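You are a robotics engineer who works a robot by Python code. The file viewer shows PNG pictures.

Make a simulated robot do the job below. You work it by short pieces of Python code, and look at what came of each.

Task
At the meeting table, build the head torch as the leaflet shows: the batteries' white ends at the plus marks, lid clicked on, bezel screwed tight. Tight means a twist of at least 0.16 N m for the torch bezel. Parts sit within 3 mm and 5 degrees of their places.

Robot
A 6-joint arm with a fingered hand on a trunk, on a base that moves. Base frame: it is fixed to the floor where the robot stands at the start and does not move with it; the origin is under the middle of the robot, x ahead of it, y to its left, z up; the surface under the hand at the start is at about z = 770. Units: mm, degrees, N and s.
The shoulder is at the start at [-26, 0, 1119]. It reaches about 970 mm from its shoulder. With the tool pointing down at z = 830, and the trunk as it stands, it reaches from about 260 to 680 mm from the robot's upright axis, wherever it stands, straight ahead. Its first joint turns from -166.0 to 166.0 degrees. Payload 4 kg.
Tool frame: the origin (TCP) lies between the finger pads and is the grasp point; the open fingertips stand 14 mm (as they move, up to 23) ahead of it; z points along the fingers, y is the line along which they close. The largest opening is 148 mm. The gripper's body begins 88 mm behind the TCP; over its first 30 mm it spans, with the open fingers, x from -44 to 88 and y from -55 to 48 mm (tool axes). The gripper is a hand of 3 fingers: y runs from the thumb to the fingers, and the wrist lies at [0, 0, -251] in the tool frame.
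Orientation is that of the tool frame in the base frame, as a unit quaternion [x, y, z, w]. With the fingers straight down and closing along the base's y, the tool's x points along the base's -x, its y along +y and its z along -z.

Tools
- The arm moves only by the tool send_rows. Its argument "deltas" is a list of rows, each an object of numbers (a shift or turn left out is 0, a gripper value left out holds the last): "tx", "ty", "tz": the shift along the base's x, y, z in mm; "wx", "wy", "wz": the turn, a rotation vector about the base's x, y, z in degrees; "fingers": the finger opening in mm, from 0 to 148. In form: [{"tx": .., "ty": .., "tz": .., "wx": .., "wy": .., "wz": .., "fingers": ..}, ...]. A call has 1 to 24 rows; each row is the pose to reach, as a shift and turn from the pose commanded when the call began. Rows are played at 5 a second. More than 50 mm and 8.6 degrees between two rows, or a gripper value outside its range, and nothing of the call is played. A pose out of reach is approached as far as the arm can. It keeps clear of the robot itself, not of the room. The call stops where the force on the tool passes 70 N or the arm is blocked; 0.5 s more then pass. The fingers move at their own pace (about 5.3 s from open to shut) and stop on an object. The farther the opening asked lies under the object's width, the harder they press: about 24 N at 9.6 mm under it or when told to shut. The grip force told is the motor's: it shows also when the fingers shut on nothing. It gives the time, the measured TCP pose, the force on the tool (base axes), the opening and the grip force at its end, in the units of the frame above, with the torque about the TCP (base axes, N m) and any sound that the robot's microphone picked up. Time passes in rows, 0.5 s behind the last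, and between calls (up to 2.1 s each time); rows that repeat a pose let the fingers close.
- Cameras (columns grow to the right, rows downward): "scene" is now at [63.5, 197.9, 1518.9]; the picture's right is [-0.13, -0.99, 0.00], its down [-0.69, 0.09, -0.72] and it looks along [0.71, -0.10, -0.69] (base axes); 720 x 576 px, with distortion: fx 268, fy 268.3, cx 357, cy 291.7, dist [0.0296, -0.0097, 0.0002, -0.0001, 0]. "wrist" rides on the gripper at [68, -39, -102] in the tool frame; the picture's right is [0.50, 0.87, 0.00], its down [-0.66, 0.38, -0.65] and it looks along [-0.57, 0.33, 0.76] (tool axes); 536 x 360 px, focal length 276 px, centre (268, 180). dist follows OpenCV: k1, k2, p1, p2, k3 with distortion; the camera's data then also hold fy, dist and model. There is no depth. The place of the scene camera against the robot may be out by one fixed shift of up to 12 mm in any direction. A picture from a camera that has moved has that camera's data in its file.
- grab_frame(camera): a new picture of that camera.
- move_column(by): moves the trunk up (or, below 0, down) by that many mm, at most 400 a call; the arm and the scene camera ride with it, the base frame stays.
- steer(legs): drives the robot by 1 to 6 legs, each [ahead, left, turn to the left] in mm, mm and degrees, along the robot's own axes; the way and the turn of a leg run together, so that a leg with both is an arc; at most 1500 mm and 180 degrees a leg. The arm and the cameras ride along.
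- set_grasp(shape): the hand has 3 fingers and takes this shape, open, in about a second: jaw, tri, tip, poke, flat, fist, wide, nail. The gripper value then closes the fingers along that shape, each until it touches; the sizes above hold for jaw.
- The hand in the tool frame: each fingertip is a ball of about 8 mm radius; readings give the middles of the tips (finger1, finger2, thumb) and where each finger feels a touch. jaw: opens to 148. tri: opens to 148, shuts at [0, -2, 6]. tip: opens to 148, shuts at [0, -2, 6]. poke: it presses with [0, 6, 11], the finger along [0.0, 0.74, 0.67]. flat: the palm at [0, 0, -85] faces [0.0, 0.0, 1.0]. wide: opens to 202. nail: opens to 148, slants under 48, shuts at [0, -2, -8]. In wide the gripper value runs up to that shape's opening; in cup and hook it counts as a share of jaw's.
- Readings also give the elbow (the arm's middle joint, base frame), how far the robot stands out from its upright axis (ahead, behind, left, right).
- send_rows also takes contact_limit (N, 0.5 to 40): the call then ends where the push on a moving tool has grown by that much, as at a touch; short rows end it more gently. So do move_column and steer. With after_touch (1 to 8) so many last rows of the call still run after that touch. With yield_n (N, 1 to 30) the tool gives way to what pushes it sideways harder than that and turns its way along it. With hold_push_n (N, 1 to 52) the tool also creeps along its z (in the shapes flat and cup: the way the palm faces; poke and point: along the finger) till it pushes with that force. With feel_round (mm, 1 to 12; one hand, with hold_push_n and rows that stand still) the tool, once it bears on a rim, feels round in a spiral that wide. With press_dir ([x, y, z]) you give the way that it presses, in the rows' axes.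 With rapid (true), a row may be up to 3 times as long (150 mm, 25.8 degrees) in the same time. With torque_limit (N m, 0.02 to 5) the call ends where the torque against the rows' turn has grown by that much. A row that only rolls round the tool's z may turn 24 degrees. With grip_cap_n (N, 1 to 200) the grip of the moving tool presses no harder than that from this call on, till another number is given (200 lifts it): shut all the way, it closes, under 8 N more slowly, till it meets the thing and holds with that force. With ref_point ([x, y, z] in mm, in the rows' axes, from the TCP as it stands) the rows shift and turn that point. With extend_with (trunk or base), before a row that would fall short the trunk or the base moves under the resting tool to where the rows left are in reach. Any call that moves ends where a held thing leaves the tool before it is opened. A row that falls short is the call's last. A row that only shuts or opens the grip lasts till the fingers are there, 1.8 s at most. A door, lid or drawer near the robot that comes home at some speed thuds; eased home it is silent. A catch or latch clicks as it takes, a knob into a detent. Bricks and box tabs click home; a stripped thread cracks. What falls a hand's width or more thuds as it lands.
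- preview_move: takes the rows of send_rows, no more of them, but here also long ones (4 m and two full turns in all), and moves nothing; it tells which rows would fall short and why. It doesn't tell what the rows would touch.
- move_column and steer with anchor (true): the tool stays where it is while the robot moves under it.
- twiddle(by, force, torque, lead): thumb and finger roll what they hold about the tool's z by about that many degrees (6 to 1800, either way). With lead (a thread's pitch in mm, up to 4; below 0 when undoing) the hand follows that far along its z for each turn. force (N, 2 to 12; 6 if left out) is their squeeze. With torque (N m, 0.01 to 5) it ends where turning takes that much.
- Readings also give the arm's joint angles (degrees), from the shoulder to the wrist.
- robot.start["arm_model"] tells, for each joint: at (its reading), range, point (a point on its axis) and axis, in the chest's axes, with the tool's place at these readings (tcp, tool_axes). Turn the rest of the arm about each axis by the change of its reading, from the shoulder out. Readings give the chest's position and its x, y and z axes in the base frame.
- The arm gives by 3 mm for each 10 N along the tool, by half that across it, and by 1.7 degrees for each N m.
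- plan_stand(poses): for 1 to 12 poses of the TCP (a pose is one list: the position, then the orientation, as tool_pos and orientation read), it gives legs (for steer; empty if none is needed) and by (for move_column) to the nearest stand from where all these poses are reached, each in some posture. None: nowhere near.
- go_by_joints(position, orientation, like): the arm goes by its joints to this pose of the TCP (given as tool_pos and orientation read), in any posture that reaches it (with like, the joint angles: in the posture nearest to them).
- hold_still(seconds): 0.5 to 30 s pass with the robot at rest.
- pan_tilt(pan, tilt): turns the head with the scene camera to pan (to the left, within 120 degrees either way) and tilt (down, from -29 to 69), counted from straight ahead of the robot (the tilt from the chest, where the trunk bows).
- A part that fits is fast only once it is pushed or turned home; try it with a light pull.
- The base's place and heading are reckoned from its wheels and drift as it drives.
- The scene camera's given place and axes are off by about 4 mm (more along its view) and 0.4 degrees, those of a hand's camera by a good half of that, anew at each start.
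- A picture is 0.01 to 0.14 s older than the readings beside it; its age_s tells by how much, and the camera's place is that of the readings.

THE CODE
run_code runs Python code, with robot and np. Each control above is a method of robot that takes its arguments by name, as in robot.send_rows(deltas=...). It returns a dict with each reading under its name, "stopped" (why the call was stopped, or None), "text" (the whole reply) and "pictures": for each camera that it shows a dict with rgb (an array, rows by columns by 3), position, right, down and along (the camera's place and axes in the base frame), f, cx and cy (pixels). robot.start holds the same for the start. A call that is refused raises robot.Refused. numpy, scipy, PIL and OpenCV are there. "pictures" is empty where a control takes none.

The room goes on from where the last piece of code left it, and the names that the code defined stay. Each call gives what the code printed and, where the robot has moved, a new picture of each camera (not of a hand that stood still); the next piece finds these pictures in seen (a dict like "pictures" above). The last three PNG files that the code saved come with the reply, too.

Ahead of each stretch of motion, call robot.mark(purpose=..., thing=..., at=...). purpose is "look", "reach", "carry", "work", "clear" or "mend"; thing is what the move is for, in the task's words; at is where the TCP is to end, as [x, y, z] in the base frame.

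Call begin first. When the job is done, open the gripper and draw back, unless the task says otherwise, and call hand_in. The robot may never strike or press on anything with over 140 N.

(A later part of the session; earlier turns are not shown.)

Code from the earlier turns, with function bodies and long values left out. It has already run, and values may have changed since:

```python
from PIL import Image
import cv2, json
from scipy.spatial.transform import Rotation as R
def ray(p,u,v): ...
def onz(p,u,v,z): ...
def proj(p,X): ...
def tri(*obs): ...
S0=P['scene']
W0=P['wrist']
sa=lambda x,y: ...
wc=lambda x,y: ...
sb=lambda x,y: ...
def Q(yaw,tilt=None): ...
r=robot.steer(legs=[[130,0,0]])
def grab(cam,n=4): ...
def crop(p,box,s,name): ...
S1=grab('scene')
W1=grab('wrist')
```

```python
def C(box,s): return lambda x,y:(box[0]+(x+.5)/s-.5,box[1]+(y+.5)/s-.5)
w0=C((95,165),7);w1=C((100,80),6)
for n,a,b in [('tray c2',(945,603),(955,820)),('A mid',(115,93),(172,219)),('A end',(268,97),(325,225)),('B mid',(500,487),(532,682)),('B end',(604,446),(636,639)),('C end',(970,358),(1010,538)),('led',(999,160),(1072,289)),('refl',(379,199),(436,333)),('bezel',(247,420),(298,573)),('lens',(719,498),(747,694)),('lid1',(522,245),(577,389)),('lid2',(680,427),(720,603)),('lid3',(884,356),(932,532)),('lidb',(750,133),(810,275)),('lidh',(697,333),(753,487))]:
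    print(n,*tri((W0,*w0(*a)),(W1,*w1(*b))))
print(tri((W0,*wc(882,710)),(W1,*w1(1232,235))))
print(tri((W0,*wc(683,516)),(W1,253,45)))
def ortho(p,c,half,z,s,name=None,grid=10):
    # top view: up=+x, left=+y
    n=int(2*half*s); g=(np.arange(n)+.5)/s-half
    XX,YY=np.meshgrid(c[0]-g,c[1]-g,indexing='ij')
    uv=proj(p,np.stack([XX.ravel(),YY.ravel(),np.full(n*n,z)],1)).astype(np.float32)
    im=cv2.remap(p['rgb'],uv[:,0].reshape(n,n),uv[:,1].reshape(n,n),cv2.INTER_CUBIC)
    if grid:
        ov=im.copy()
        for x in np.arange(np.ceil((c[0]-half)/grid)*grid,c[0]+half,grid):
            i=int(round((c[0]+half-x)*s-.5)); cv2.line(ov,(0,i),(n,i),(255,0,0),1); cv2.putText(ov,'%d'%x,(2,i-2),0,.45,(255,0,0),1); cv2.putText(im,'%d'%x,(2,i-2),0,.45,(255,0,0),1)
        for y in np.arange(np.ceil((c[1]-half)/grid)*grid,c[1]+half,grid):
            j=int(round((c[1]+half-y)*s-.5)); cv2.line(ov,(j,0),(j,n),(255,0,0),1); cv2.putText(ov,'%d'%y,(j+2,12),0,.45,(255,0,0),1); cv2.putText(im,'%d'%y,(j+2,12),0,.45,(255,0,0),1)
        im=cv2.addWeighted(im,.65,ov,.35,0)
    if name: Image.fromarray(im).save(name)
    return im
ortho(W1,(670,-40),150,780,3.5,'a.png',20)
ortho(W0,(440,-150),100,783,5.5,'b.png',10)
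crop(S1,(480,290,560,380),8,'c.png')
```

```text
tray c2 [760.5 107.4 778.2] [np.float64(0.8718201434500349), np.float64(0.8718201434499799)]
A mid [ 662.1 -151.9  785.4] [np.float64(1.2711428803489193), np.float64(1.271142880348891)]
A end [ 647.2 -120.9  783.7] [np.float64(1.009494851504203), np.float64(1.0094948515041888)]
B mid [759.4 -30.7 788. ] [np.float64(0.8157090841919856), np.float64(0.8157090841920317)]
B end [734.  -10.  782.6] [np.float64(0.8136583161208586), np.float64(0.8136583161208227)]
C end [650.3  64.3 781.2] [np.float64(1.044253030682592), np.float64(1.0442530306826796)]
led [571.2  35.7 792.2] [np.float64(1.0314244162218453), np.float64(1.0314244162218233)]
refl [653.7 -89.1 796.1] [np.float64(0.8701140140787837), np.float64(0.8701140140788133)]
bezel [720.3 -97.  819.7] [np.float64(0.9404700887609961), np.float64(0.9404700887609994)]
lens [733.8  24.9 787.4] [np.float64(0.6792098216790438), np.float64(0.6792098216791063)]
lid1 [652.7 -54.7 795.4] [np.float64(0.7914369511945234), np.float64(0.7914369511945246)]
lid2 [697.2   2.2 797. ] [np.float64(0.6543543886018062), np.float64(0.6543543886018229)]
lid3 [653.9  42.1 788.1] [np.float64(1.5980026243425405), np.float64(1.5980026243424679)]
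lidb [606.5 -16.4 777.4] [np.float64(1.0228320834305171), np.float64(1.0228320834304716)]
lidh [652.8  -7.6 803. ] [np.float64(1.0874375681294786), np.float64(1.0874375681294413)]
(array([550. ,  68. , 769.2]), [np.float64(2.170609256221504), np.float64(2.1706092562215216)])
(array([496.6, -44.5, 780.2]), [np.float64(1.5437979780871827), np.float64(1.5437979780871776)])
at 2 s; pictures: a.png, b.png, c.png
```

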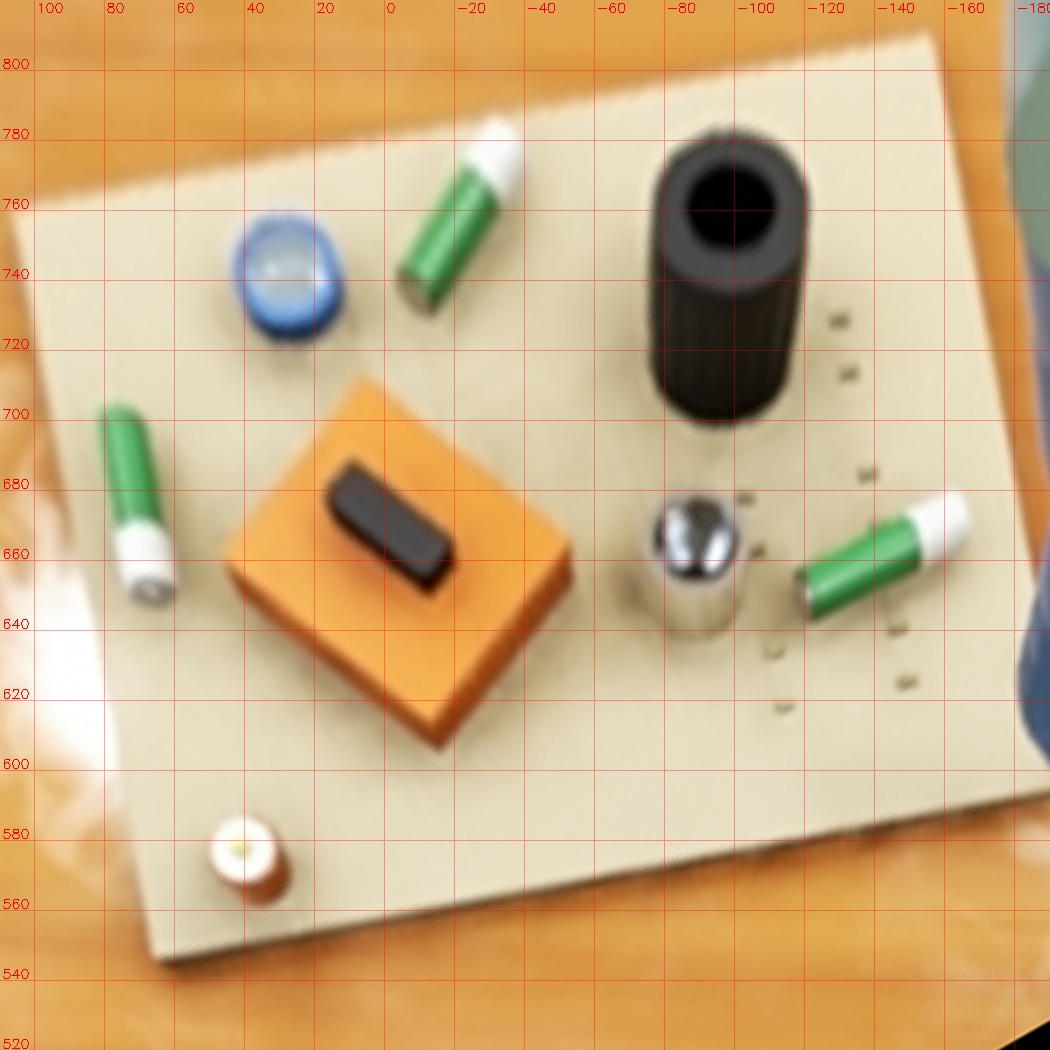

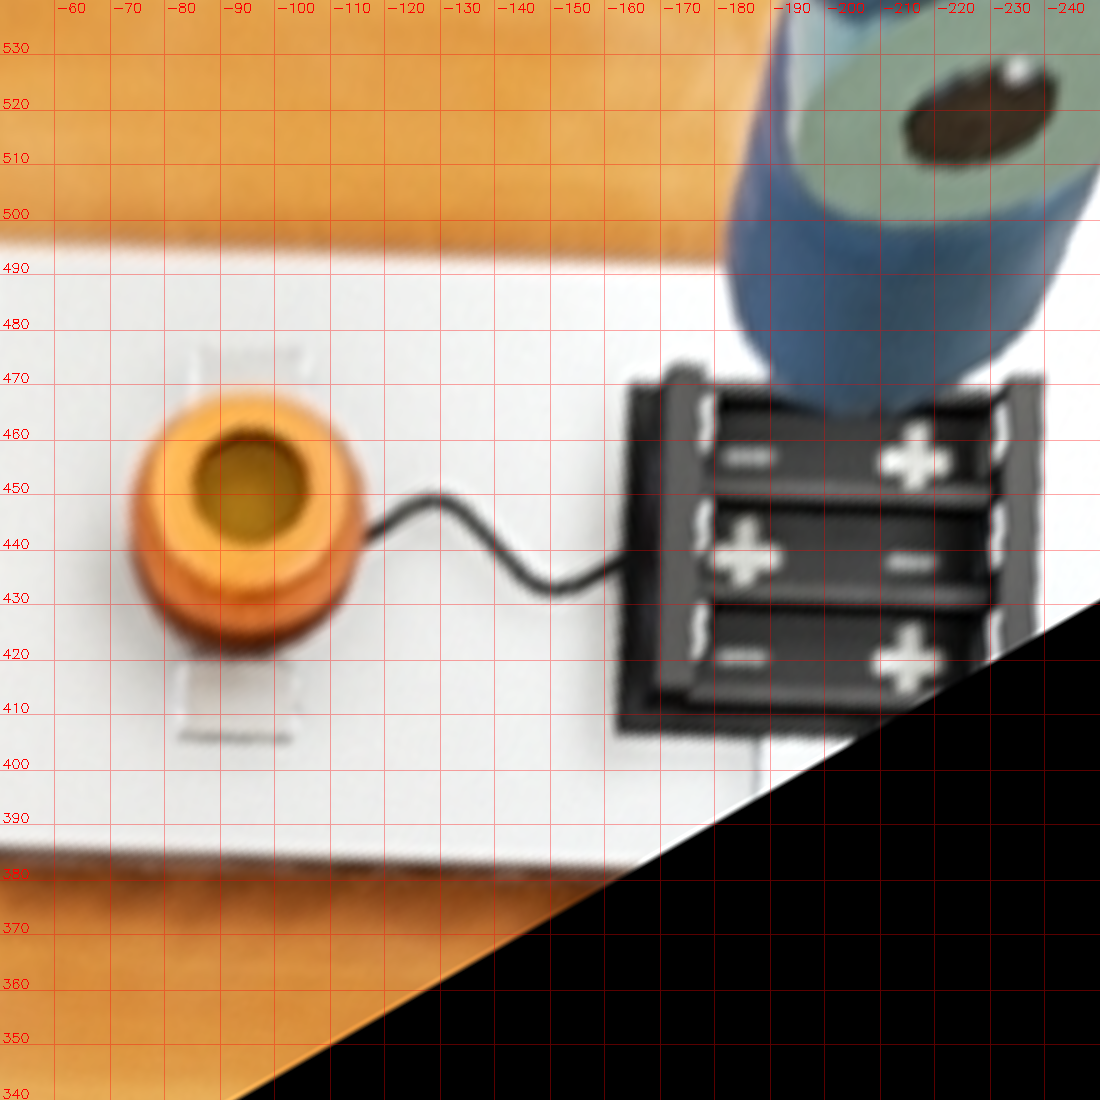

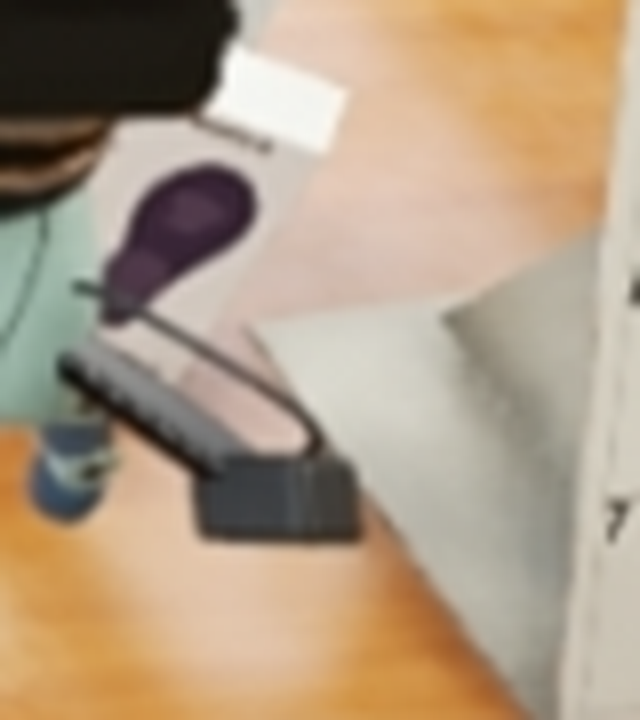

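```python
from scipy.spatial.transform import Slerp
from scipy.interpolate import PchipInterpolator
last=r
def note(r,full=False):
    global last
    last=r
    keys=['t','stopped','tool_pos','ft_force','ft_torque','grip_width','grip_force','fingertips','joint angles']
    skip=set(keys+['text','pictures','orientation','shape','elbow','trunk travel left (down, up)','stands out','chest position','chest axes','head pan, tilt'])
    if full: print(r['text']); return r
    rot=R.from_quat(r['orientation']);e=(rot*Q(0).inv()).as_euler('zyx',degrees=True)
    print(' | '.join(f"{k}: {r.get(k)}" for k in keys),'| yaw,ry,rx',np.round(e,2).tolist(),{k:v for k,v in r.items() if k not in skip})
    return r
def cur(): return np.array(last['tool_pos'],float),R.from_quat(last['orientation'])
def yaw_now(near):
    y=(cur()[1]*Q(0).inv()).as_euler('zyx',degrees=True)[0]
    return y+360*round((near-y)/360)
YAW=0.
def row(dp,dr=None,f=None):
    d=dict(tx=float(dp[0]),ty=float(dp[1]),tz=float(dp[2]))
    if dr is not None:
        w=dr.as_rotvec(degrees=True); d.update(wx=float(w[0]),wy=float(w[1]),wz=float(w[2]))
    if f is not None: d['fingers']=float(f)
    return d
def path(wps,step=36,astep=7.,nmin=2,fingers=None,f_from=0.):
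    # wps: list of (x,y,z,yaw); smooth path from the present pose
    p0,r0=cur(); W=np.array([list(p0)+[yaw_now(YAW)]]+[list(w) for w in wps],float)
    seg=np.maximum(np.linalg.norm(np.diff(W[:,:3],axis=0),axis=1)/step,np.abs(np.diff(W[:,3]))/astep)+1e-3
    s=np.r_[0,np.cumsum(seg)]; F=PchipInterpolator(s,W)
    err=(r0*Q(W[0,3]).inv()).as_rotvec()
    n=max(nmin,int(np.ceil(s[-1]))+1)
    while True:
        v=np.ones(n); 
        if n>2: v[0]=v[-1]=.5
        u=np.cumsum(v)/v.sum(); X=F(u*s[-1]); D=np.diff(np.vstack([W[0],X]),axis=0)
        if np.linalg.norm(D[:,:3],axis=1).max()<48 and np.abs(D[:,3]).max()<8.4: break
        n+=1
    return [row(x[:3]-p0,R.from_rotvec(err*(1-ui))*Q(x[3])*r0.inv(),fingers if ui>=f_from else None) for x,ui in zip(X,u)]
def play(rows,**kw):
    while rows:
        ch,rows=rows[:24],rows[24:]
        r=note(robot.send_rows(deltas=ch,**kw))
        if r['stopped']: return r
        if rows:
            b=ch[-1];bp=np.array([b['tx'],b['ty'],b['tz']]);br=R.from_rotvec([b.get(k,0) for k in('wx','wy','wz')],degrees=True)
            rows=[row(np.array([q['tx'],q['ty'],q['tz']])-bp,R.from_rotvec([q.get(k,0) for k in('wx','wy','wz')],degrees=True)*br.inv(),q.get('fingers')) for q in rows]
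    return r
def go(wps,step=36,astep=7.,nmin=2,fingers=None,f_from=0.,**kw):
    global YAW
    r=play(path(wps,step,astep,nmin,fingers,f_from),**kw); YAW=wps[-1][3]; return r
IM={}
def snap(name,cam='wrist'):
    p=grab(cam); p['tcp']=cur()[0]; p['rot']=cur()[1]; p['tips']=np.array(last['fingertips']); IM[name]=p; return p
robot.mark(purpose="reach",thing="first battery",at=[661,-140,850])
note(robot.set_grasp(shape='tip'))
r=go([(661,-140,850,-64)],step=22,fingers=36)
```

```text
t: 2.5 | stopped: None | tool_pos: [475.4, -35.1, 1032.1] | ft_force: [0.5, 0.6, 0.4] | ft_torque: [0.04, -0.02, 0.0] | grip_width: 148.3 | grip_force: 0.1 | fingertips: [[70.8, 41.0, 6.2], [-71.1, 41.2, 5.6], [-0.3, -81.8, 5.1]] | joint angles: [5.9, 0.0, 0.0, 124.0, 1.1, 48.1, -96.6] | yaw,ry,rx [0.0, -0.11, -0.0] {'robot x, y, heading': [131.9, -1.7, -0.0]}
t: 5.7 | stopped: None | tool_pos: [659.0, -140.6, 848.5] | ft_force: [0.6, -0.6, 0.7] | ft_torque: [0.0, 0.02, 0.02] | grip_width: 36.2 | grip_force: 0.1 | fingertips: [[22.6, 13.3, 5.9], [-22.4, 12.8, 6.5], [-0.2, -25.7, 6.3]] | joint angles: [14.4, 42.5, 0.0, 87.4, 3.4, 42.6, -42.8] | yaw,ry,rx [-64.01, 0.11, 0.47] {"joints allow a turn about the tool's z of": [210.0, -130.0], 'robot x, y, heading': [131.8, -1.7, -0.0]}
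at 6 s; pictures: scene, wrist
```

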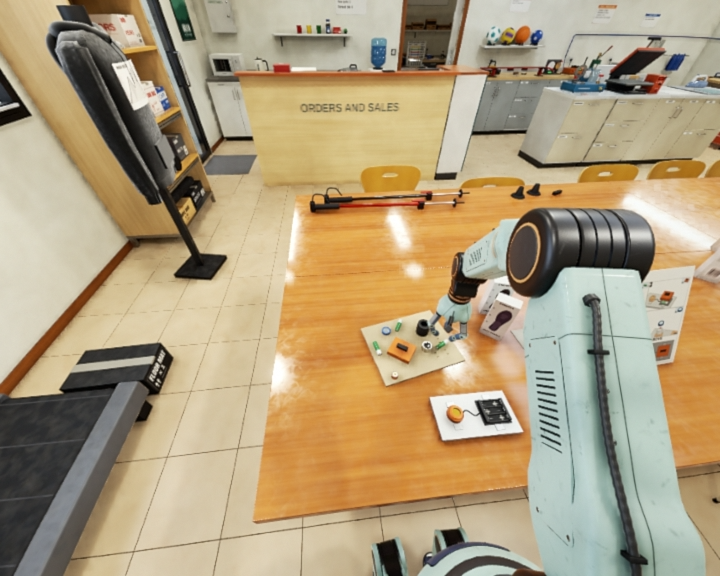

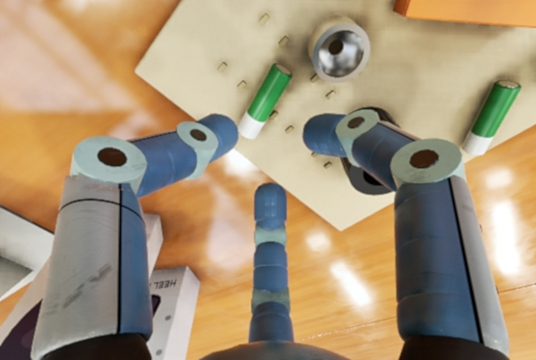

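```python
g=robot.grab_frame(camera='wrist'); print(g['text'],g.keys())
W2=snap('A1');S2=grab('scene')
np.set_printoptions(precision=2,suppress=True)
def camT(p,tcp,rot):
    return rot.inv().apply(p['position']-tcp), rot.inv().apply(np.array([p['right'],p['down'],p['along']]))
with np.printoptions(precision=4):
    print(camT(W2,*cur())); print(camT(W0,np.array(robot.start['tool_pos']),R.from_quat(robot.start['orientation'])))
    print(r['pictures'].keys())
crop(W2,(200,0,420,160),6,'a.png')
crop(S2,(440,260,560,360),8,'c.png')
ortho(W2,(670,-125),70,781,7,'b.png',10)
```

```text
taken dict_keys(['stopped', 'text', 'taken', 'pictures'])
(array([  68.3087,  -37.7826, -101.911 ]), array([[ 0.5008,  0.8656,  0.0019],
       [-0.6535,  0.3796, -0.6549],
       [-0.5676,  0.3267,  0.7558]]))
(array([  67.7771,  -40.0643, -101.6357]), array([[ 0.4994,  0.8664,  0.0008],
       [-0.6561,  0.3788, -0.6529],
       [-0.5659,  0.3254,  0.7575]]))
dict_keys([])
at 6 s; pictures: a.png, c.png, b.png
```

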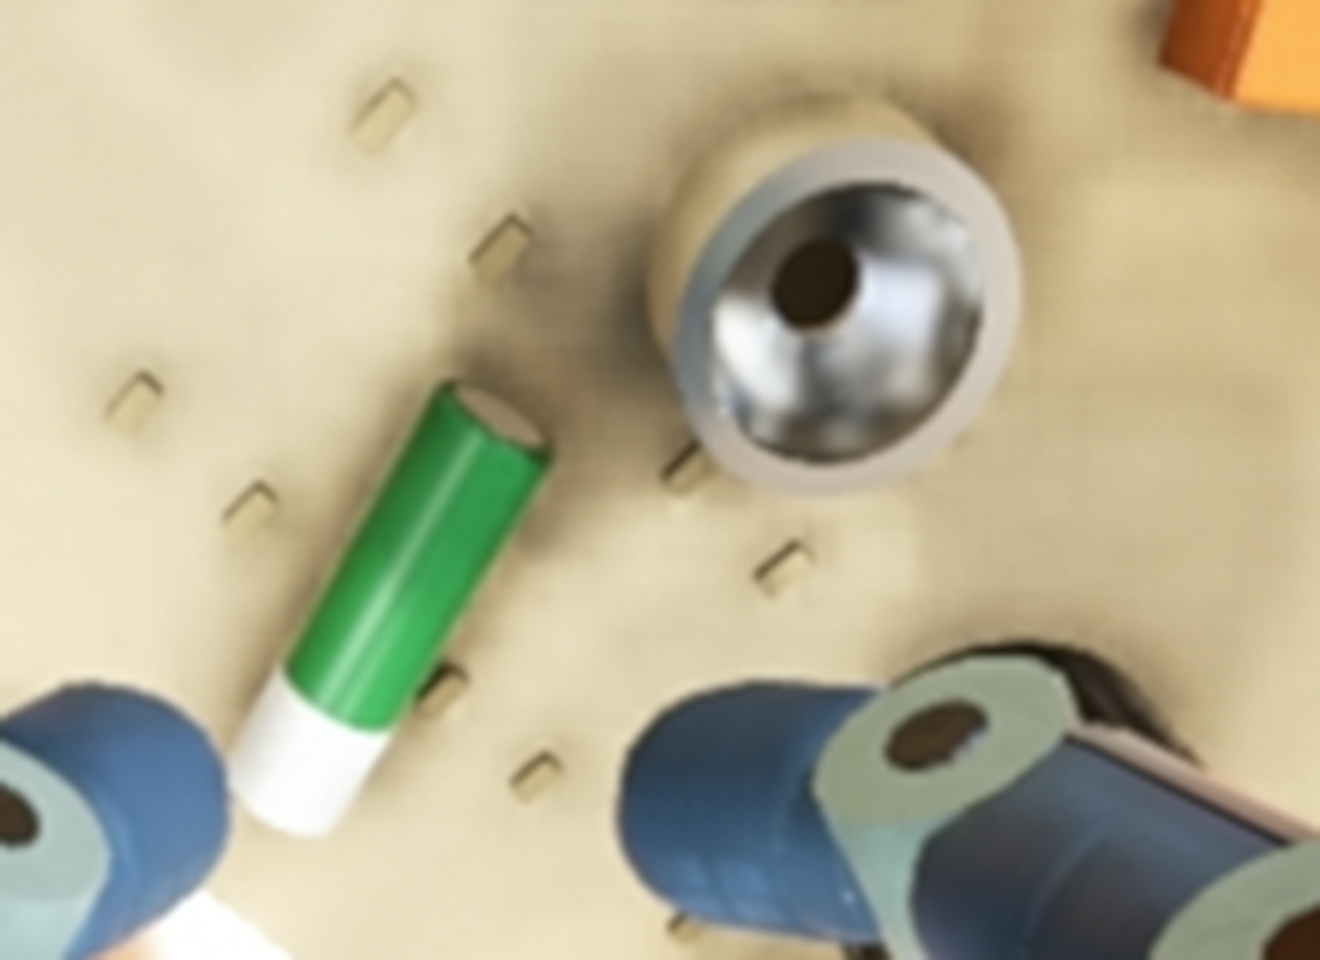

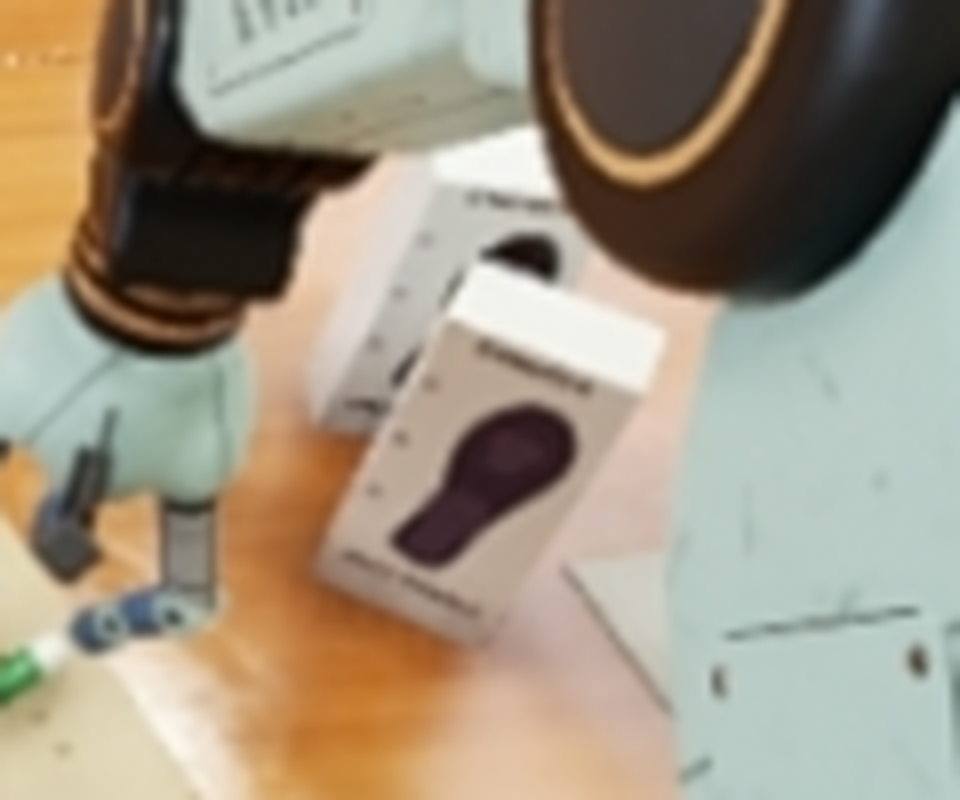

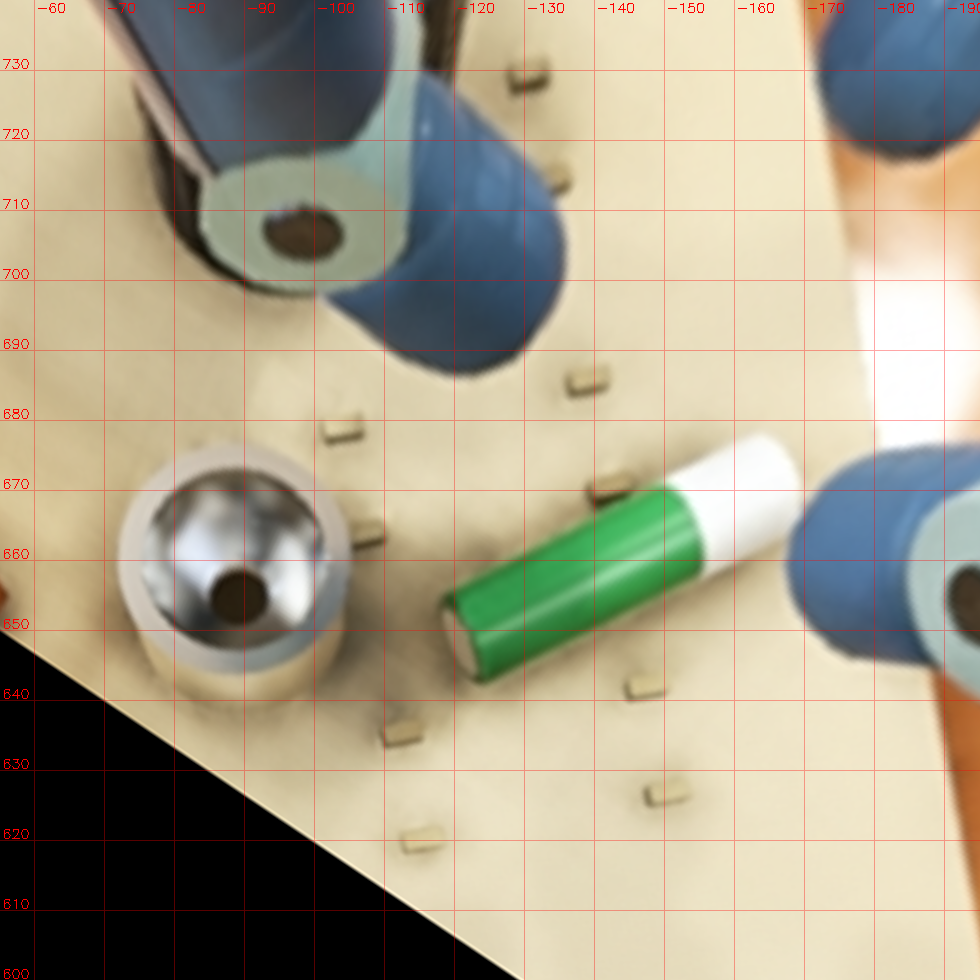

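```python
print(camT(W1,np.array([475.6,-35.1,1032.0]),R.from_quat([0,1,0,.001])))
print(W2['position'],seen['wrist']['position'],robot.grab_frame(camera='wrist')['pictures']['wrist']['position'])
w2=C((200,0),6)
for a,b,c in [((383,115),(390,126),(406,666)),((501,248),(383,188),(404,695)),((135,402),(224,78),(312,643)),((250,511),(221,140),(312,674)),((537,776),(216,304),(314,750)),((784,568),(366,345),None)]:
    obs=[(W2,*w2(*a)),(W1,*w1(*b))]
    print(*tri(*obs), tri(*obs,(W0,*wc(*c)))[0] if c else '')
print('refl',tri((W2,*w2(847,322)),(W1,*w1(436,333))))
print('corner',tri((W2,339.5,230.5),(W1,*w1(49,612))))
s2=C((440,260),8)
print('box',onz(S2,*s2(312,575),770),onz(S2,*s2(485,648),770),onz(S2,*s2(318,425),770))
im=cv2.resize(W2['rgb'],None,fx=3,fy=3,interpolation=cv2.INTER_CUBIC)
for t in W2['tips']:
    X=W2['tcp']+W2['rot'].apply(t); u=proj(W2,X)[0]; d=(X-W2['position'])@W2['along']
    cv2.circle(im,(int((u[0]+.5)*3),int((u[1]+.5)*3)),int(8*276/d*3),(255,0,0),1)
Image.fromarray(im[200:800,500:1150]).resize((1300,1200)).save('a.png')
```

```text
(array([  68.  ,  -38.7 , -100.64]), array([[ 0.5 ,  0.87, -0.  ],
       [-0.66,  0.38, -0.65],
       [-0.57,  0.33,  0.76]]))
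[595.3 -96.6 950.9] [595.3 -96.6 950.9] [595.3 -96.6 950.9]
[ 620.67 -115.3   775.17] [np.float64(0.664937525944164), np.float64(0.6649375259441603)] [ 620.28 -115.75  776.72]
[ 636.4  -112.24  775.58] [np.float64(0.6047713820279287), np.float64(0.604771382027975)] [ 635.85 -112.71  777.24]
[ 627.26 -150.6   776.67] [np.float64(0.8500778830479747), np.float64(0.8500778830479653)] [ 627.31 -151.21  776.84]
[ 642.95 -147.93  776.19] [np.float64(0.8422357784221717), np.float64(0.842235778422125)] [ 642.38 -148.06  777.99]
[ 688.27 -139.43  775.18] [np.float64(0.8367099197698736), np.float64(0.8367099197699104)] [ 687.21 -139.51  777.1 ]
[ 682.48 -103.85  773.4 ] [np.float64(0.413251960830518), np.float64(0.4132519608305063)] 
refl (array([654.14, -88.49, 795.4 ]), [np.float64(0.2717203729860602), np.float64(0.2717203729861101)])
corner (array([ 808.06, -156.11,  780.88]), [np.float64(0.06868494661570382), np.float64(0.06868494661590292)])
box [ 710.34 -297.02  770.  ] [ 664.86 -350.96  770.  ] [ 791.94 -339.26  770.  ]
at 6 s; pictures: a.png
```

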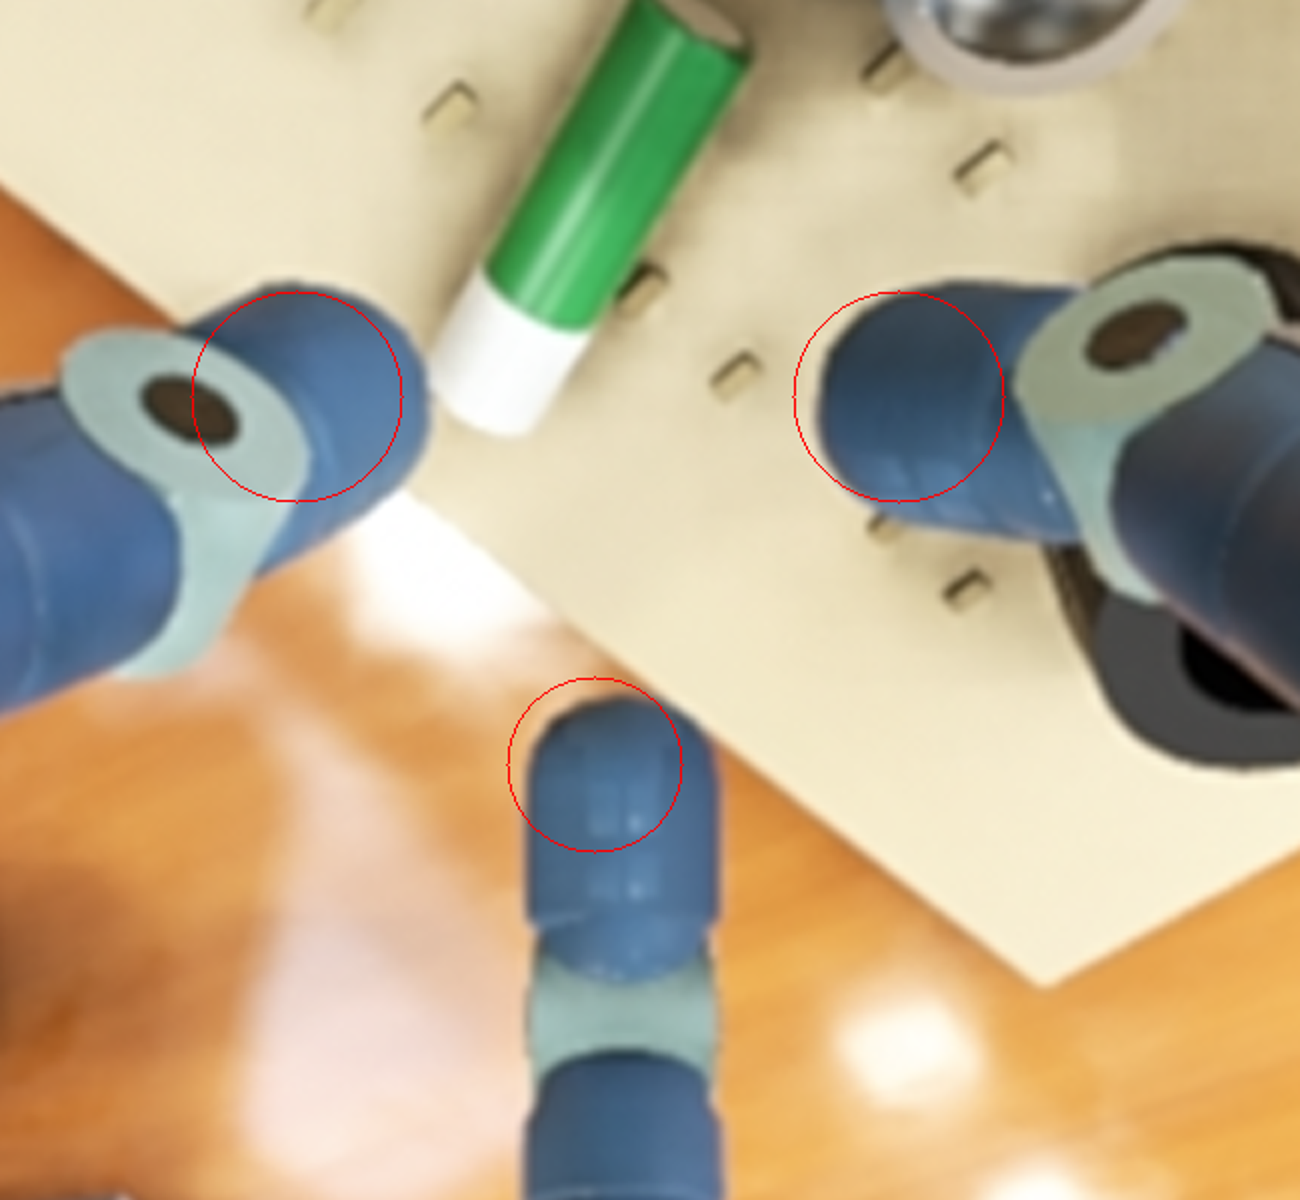

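```python
from scipy.optimize import least_squares
from scipy.ndimage import map_coordinates, gaussian_filter1d
cT=np.array([67.9,-39.2,-101.7]); a=np.arcsin(0.654)
cR=np.array([[.5,.8660254,0],[-np.cos(a)*.8660254,np.cos(a)*.5,-np.sin(a)],[-np.sin(a)*.8660254,np.sin(a)*.5,np.cos(a)]])
def toolpose(p):
    M=np.array([p['right'],p['down'],p['along']]); rot=R.from_matrix(M.T@cR)
    return p['position']-rot.apply(cT),rot
for p in (W0,W1,W2):
    t,ro=toolpose(p); print(t,(ro*Q(0).inv()).as_euler('zyx',degrees=True))
def camtool(x,p):
    M=R.from_rotvec(x[3:6],degrees=True).apply(cR)
    return dict(position=cT+x[:3],right=M[0],down=M[1],along=M[2],f=p['f'],cx=p['cx']-.5,cy=p['cy']-.5,rgb=p['rgb'])
def samp(img,uv): return np.stack([map_coordinates(img[...,c].astype(float),[uv[...,1],uv[...,0]],order=1,mode='nearest') for c in range(3)],-1)
def edge(img,u,n,w=4):
    t=np.arange(-w,w+.01,.1); c=samp(img,u+t[:,None]*n); g=np.linalg.norm(gaussian_filter1d(c,6,axis=0,order=1),axis=1)
    i=g.argmax(); return u+t[i]*n,g[i]*10
obs=[]
W1['tips']=np.array(robot.start['fingertips'])
for p,angs in ((W2,[(125,235),(205,335),(-80,30)]),(W1,[(190,290),(205,335),(250,350)])):
    c=camtool(np.zeros(6),p)
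    for t,(a0,a1) in zip(p['tips'],angs):
        u=proj(c,t)[0]+[2,0]; rr=8.3*p['f']/((t-cT)@cR[2])
        for an in np.radians(np.linspace(a0,a1,12)):
            n=np.array([np.cos(an),np.sin(an)]); e,g=edge(p['rgb'],u+rr*n*(1.1 if p is W1 else 1),n,7 if p is W1 else 5); obs.append((p,t,e))
def res(x):
    o=[]
    for p,t,e in obs:
        oo,d=ray(camtool(x,p),*e); o.append((np.linalg.norm(np.cross(t-oo,d))-x[6])/.8)
    return np.r_[o,x[:3]/1.5,x[3:6]/.2]
s=least_squares(res,np.r_[np.zeros(6),8],loss='soft_l1'); print(s.x,np.round(s.fun[:-6].reshape(6,12)*.8,1))
ims=[]
for p in (W2,W1):
    im=cv2.resize(p['rgb'],None,fx=3,fy=3,interpolation=cv2.INTER_CUBIC)
    for q,t,e in obs:
        if q is p: cv2.circle(im,(int((e[0]+.5)*3),int((e[1]+.5)*3)),2,(255,0,0),-1)
    ims.append(im[100:800])
Image.fromarray(np.vstack(ims)).save('a.png')
```

```text
[ 343.66  -37.17 1031.11] [ 0.07 -0.06 -0.09]
[ 475.35  -34.84 1030.74] [-0.21  0.05  0.01]
[ 660.12 -139.79  848.81] [-63.96   0.12   0.34]
[-0.48 -0.52 -0.14  0.37  0.03 -0.11  8.25] [[ 0.1  0.2  0.1  0.2  0.1  0.  -0.1  0.   0.2  0.2  0.2  0.4]
 [-0.5 -0.6 -0.9 -1.  -1.3 -1.3  1.2  0.2 -0.4 -0.4 -0.1  0.3]
 [ 0.1  0.  -0.1 -0.2 -0.3 -0.4 -0.3 -0.5 -0.5 -0.4 -0.3 -0.2]
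 [ 0.   0.1  0.1  0.  -0.   0.1 -0.  -0.1 -0.1 -0.1 -0.1 -0.1]
 [ 0.2  0.1 -0.2 -0.2 -0.1 -0.1  0.  -0.  -0.1  0.   0.3  0.4]
 [ 0.4  0.2  0.   0.2  0.2  0.3  0.4  0.5  0.5  0.6  0.5  0.5]]
at 6 s; pictures: a.png
```

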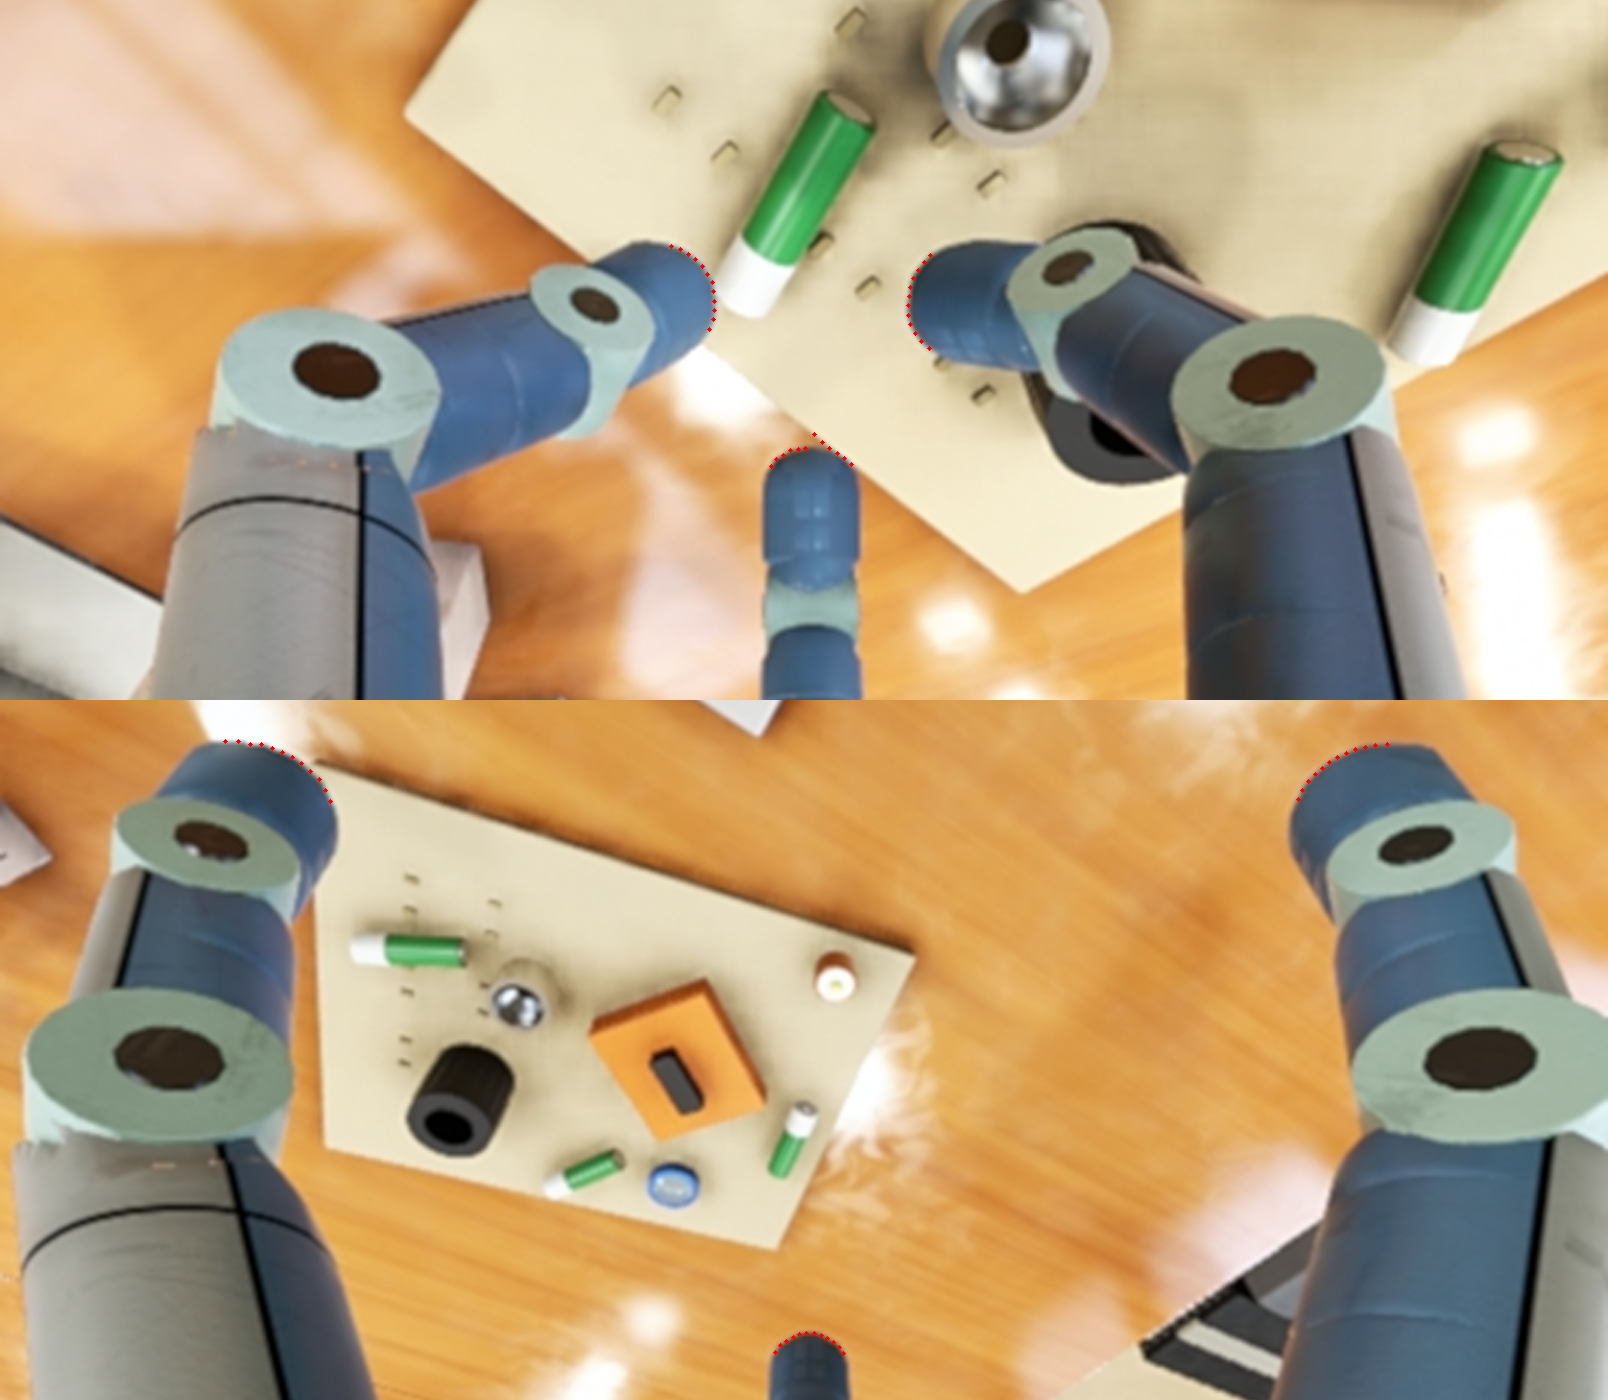

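```python
CAL=s.x[:6].copy()
def cam(p,cal=None):
    x=CAL if cal is None else cal
    t,ro=toolpose(p)
    if 'tcp' in p: t=(t+p['tcp'])/2; ro=R.concatenate([ro,p['rot']]).mean()
    c=camtool(x,p)
    for k in('right','down','along'): c[k]=ro.apply(c[k])
    c['position']=t+ro.apply(c['position']); c['tcp']=t; c['rot']=ro
    return c
def fit(views,model,x0,free,its=(4,3,2,1.5),prior=None,name='a.png',zoom=6,gmin=6,verbose=True):
    # model(x,c) -> list of polylines (n,3)
    x=np.array(x0,float); free=list(free)
    def pts(x,c):
        U=[];N=[]
        for L in model(x,c):
            u=proj(c,L); t=np.gradient(u,axis=0); t/=np.linalg.norm(t,axis=1)[:,None]+1e-9; U.append(u);N.append(np.c_[t[:,1],-t[:,0]])
        return np.vstack(U),np.vstack(N)
    for w in its:
        E=[]
        for c in views:
            U,N=pts(x,c); e=[edge(c['rgb'],u,n,w) for u,n in zip(U,N)]
            ee=np.array([a for a,b in e]); ok=(np.array([b for a,b in e])>gmin)&(np.linalg.norm(ee-U,axis=1)<w-.15)&(U[:,0]>2)&(U[:,1]>2)&(U[:,0]<c['rgb'].shape[1]-3)&(U[:,1]<c['rgb'].shape[0]-3)
            if 'mask' in c: ok&=c['mask'][np.clip(ee[:,1].round().astype(int),0,359),np.clip(ee[:,0].round().astype(int),0,535)]==0
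            E.append((ee,N,ok))
        def rs(v):
            y=x.copy(); y[free]=v
            o=[(((pts(y,c)[0]-e)*N).sum(1)*ok)/.4 for c,(e,N,ok) in zip(views,E)]
            if prior: o.append([(y[i]-m)/sd for i,(m,sd) in prior.items()])
            return np.concatenate(o)
        if free: so=least_squares(rs,x[free],loss='cauchy'); x[free]=so.x
    if verbose and free: print('fit',x,'rms px',np.round(np.sqrt(np.median(so.fun[so.fun!=0]**2))*.4,2),'n',[int(e[2].sum()) for e in E])
    if name:
        ims=[]
        for c,(e,N,ok) in zip(views,E):
            U,_=pts(x,c); m=(U.min(0)+U.max(0))/2; h=int((U.max(0)-U.min(0)).max()/2+14); z=(900 if len(views)==1 else 620)/(2*h)
            A=np.array([[z,0,-(m[0]-h)*z],[0,z,-(m[1]-h)*z]]); n=900 if len(views)==1 else 620
            im=cv2.warpAffine(c['rgb'],A,(n,n),flags=cv2.INTER_CUBIC)
            for u,o in zip(U,ok): cv2.circle(im,tuple(np.round(A@np.r_[u,1]).astype(int).tolist()),2,(255,0,0) if o else (255,0,255),-1)
            ims.append(im)
        Image.fromarray(np.hstack(ims)).save(name)
    return x
def line(a,b,n=12): return np.linspace(a,b,n)
def batt(x,c):
    # centre, heading (to white), pitch, radius, body length, length of green
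    o=x[:3];h,pi=np.radians(x[3:5]);rr,L,G=x[5:8]
    a=np.array([np.cos(h)*np.cos(pi),np.sin(h)*np.cos(pi),np.sin(pi)])
    v=c['position']-o; sv=v@a; v=v-sv*a; d=np.linalg.norm(v); v/=d; w=np.cross(a,v); th=np.arccos(rr/d)
    P=lambda s,t:o+s*a+rr*(np.cos(t)*v+np.sin(t)*w)
    out=[line(P(-L/2+3,k*th),P(L/2-3,k*th),20) for k in(1,-1)]
    out.append(np.array([P(-L/2+G,t) for t in np.linspace(-1.1,1.1,10)]))
    for k in(1,-1):
        far=np.pi if k*sv>L/2 else 0
        out.append(np.array([P(k*L/2,t+far) for t in np.linspace(-1.0,1.0,10)]))
    return out
c2=cam(W2);c1=cam(W1);c0=cam(W0)
for a,b in [((383,115),(390,126)),((501,248),(383,188)),((135,402),(224,78)),((537,776),(216,304)),((784,568),(366,345))]: print(*tri((c2,*w2(*a)),(c1,*w1(*b))))
xa=fit([c2],batt,[660,-144,781,-64,0,7,49,33],[0,1,3,5,6,7])
xb=fit([c2],batt,[755,-22,781,-30,0,7,49,33],[0,1,3,5,6,7],its=(6,4,3,2),name='b.png')
print(c2['tcp'])
```

```text
[ 618.48 -116.13  780.27] [np.float64(0.47406921995785944), np.float64(0.4740692199578351)]
[ 633.6  -113.03  781.31] [np.float64(0.4535357431488711), np.float64(0.45353574314887957)]
[ 625.15 -150.8   781.48] [np.float64(0.3481692952830274), np.float64(0.3481692952830156)]
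[ 682.65 -138.9   783.48] [np.float64(0.3088680976282723), np.float64(0.30886809762828277)]
[ 676.59 -104.52  782.3 ] [np.float64(0.4375010842605965), np.float64(0.4375010842605911)]
fit [ 658.81 -145.34  781.    -63.04    0.      6.87   47.05   31.81] rms px 0.13 n [70]
fit [754.08 -23.29 781.   -31.71   0.     6.81  48.99  33.83] rms px 0.11 n [70]
[ 659.56 -140.19  848.65]
at 6 s; pictures: a.png, b.png
```

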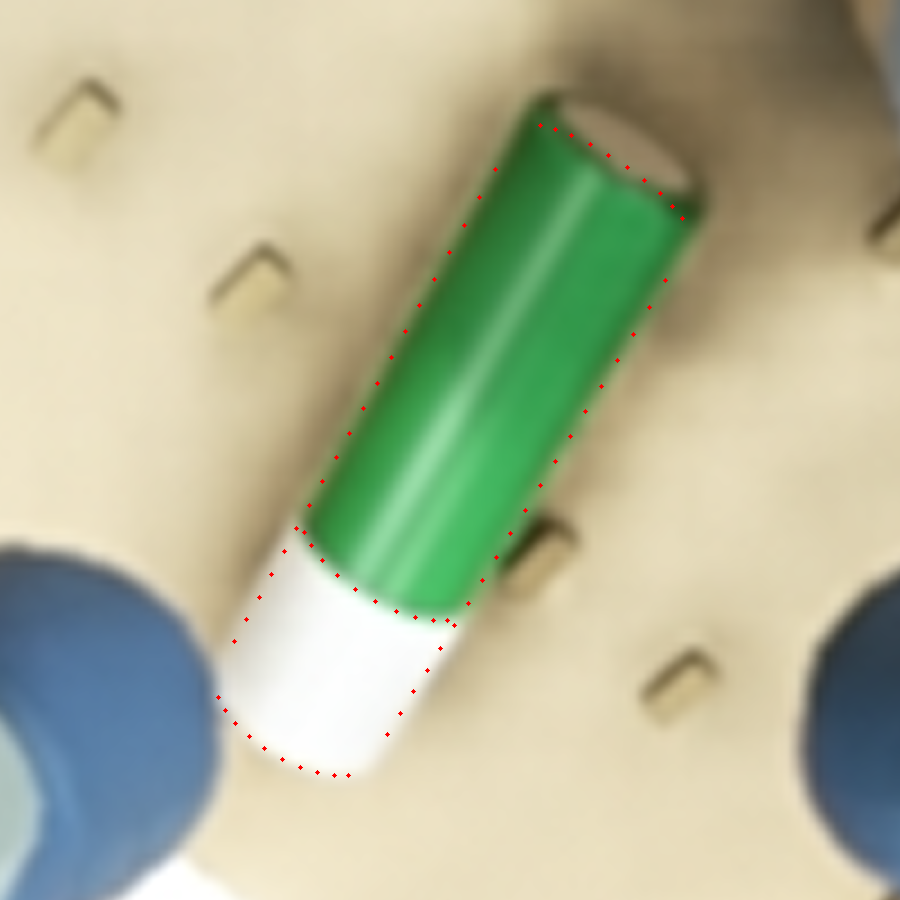

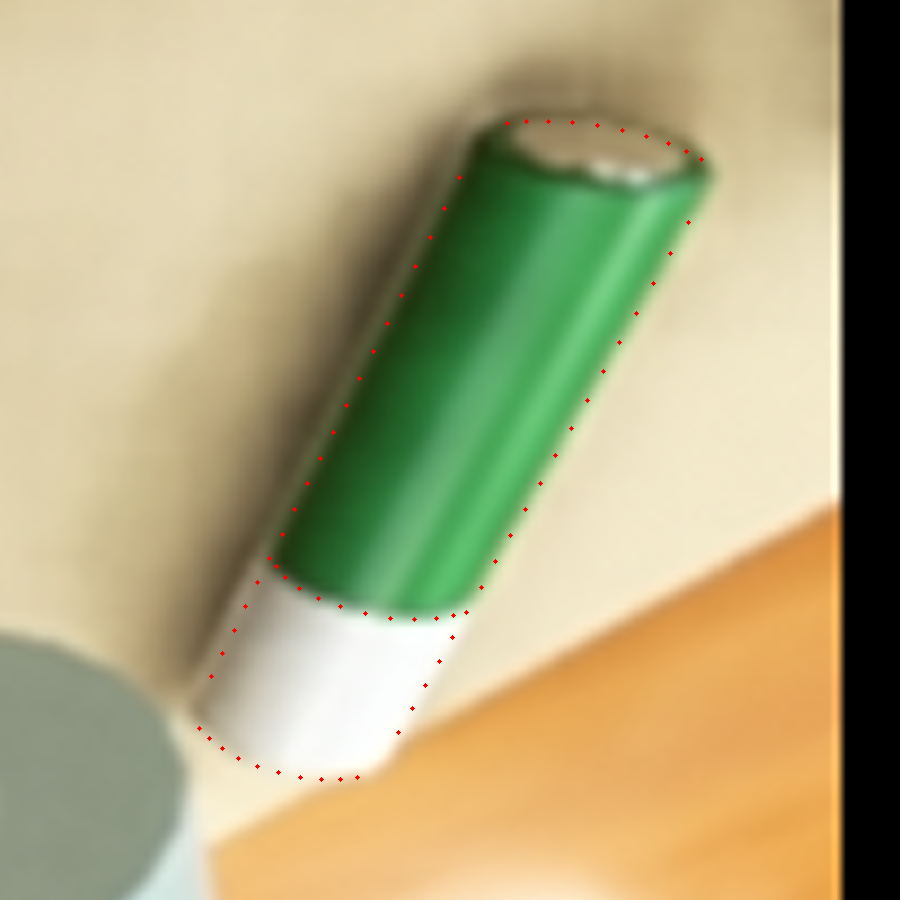

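```python
ct=camtool(CAL,W2)
for off in (8,9.5):
  for nm,az,pxs,sg in (('f1',30,[(356,122),(424,158.5)],-1),('th',-90,[(197.5,134.5),(112,156.5)],1)):
    e=np.array([np.cos(np.radians(az)),np.sin(np.radians(az)),0]); n=sg*np.array([-e[1],e[0],0])
    for px in pxs:
        o,d=ray(ct,*px); X=o+d*(off-o@n)/(d@n); print(off,nm,round(X@e,1),round(X[2],1))
def circ(o,r,a0=0,a1=360,n=40):
    t=np.radians(np.linspace(a0,a1,n)); return np.array(o)+r*np.c_[np.cos(t),np.sin(t),0*t]
def refl(x,c): return [circ(x[:3],x[3]),circ(x[:3],x[4])]
xr=fit([c2],refl,[654,-89,795,15,11.7],[0,1,3,4])
```

```text
8 f1 41.4 -9.7
8 f1 53.0 -40.5
8 th 35.5 -14.2
8 th 54.4 -41.2
9.5 f1 41.3 -12.0
9.5 f1 52.7 -42.0
9.5 th 35.6 -16.4
9.5 th 54.0 -42.7
fit [653.26 -90.23 795.    15.2   11.94] rms px 0.13 n [76]
at 6 s; pictures: a.png
```

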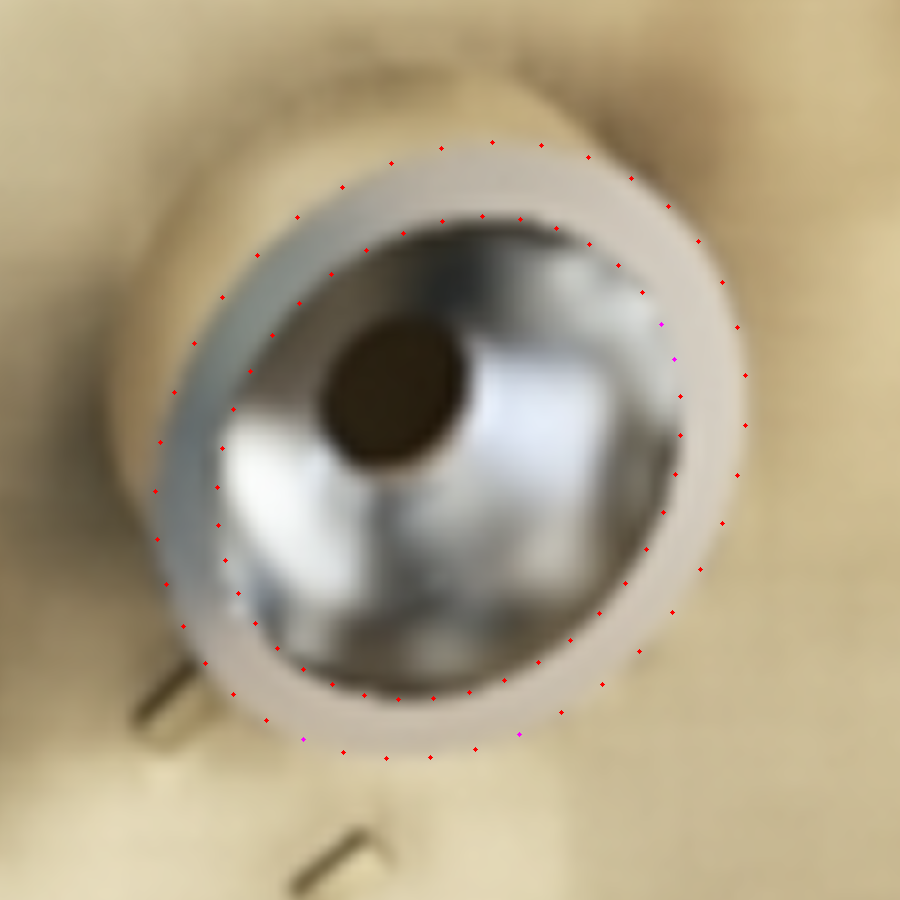

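```python
robot.mark(purpose="reach",thing="first battery",at=[752,-28,828])
r=go([(706,-80,862,-150),(752,-28,828,-211.7)],astep=8,fingers=33)
W3=snap('B1');c3=cam(W3);print(c3['tcp'],toolpose(W3)[0])
xb=fit([c3],batt,[754,-23,781,-31.7,0,6.85,49,33.8],[0,1,3],its=(9,6,4,3,2),name='b.png')
```

```text
t: 10.2 | stopped: None | tool_pos: [752.2, -28.5, 829.1] | ft_force: [-0.2, 0.3, 0.4] | ft_torque: [-0.01, -0.02, 0.01] | grip_width: 31.4 | grip_force: 0.1 | fingertips: [[20.5, 11.5, 4.9], [-21.5, 12.2, 6.0], [0.0, -24.1, 6.0]] | joint angles: [2.5, 54.9, 0.0, 63.9, 0.8, 53.6, 118.6] | yaw,ry,rx [148.42, 0.3, 0.2] {"joints allow a turn about the tool's z of": [50.0, -290.0], 'robot x, y, heading': [131.8, -1.7, -0.0]}
[753.08 -28.27 828.84] [753.96 -28.05 828.57]
fit [746.75 -23.8  781.   -31.92   0.     6.85  49.    33.8 ] rms px 0.26 n [69]
at 10 s; pictures: scene, wrist, b.png
```

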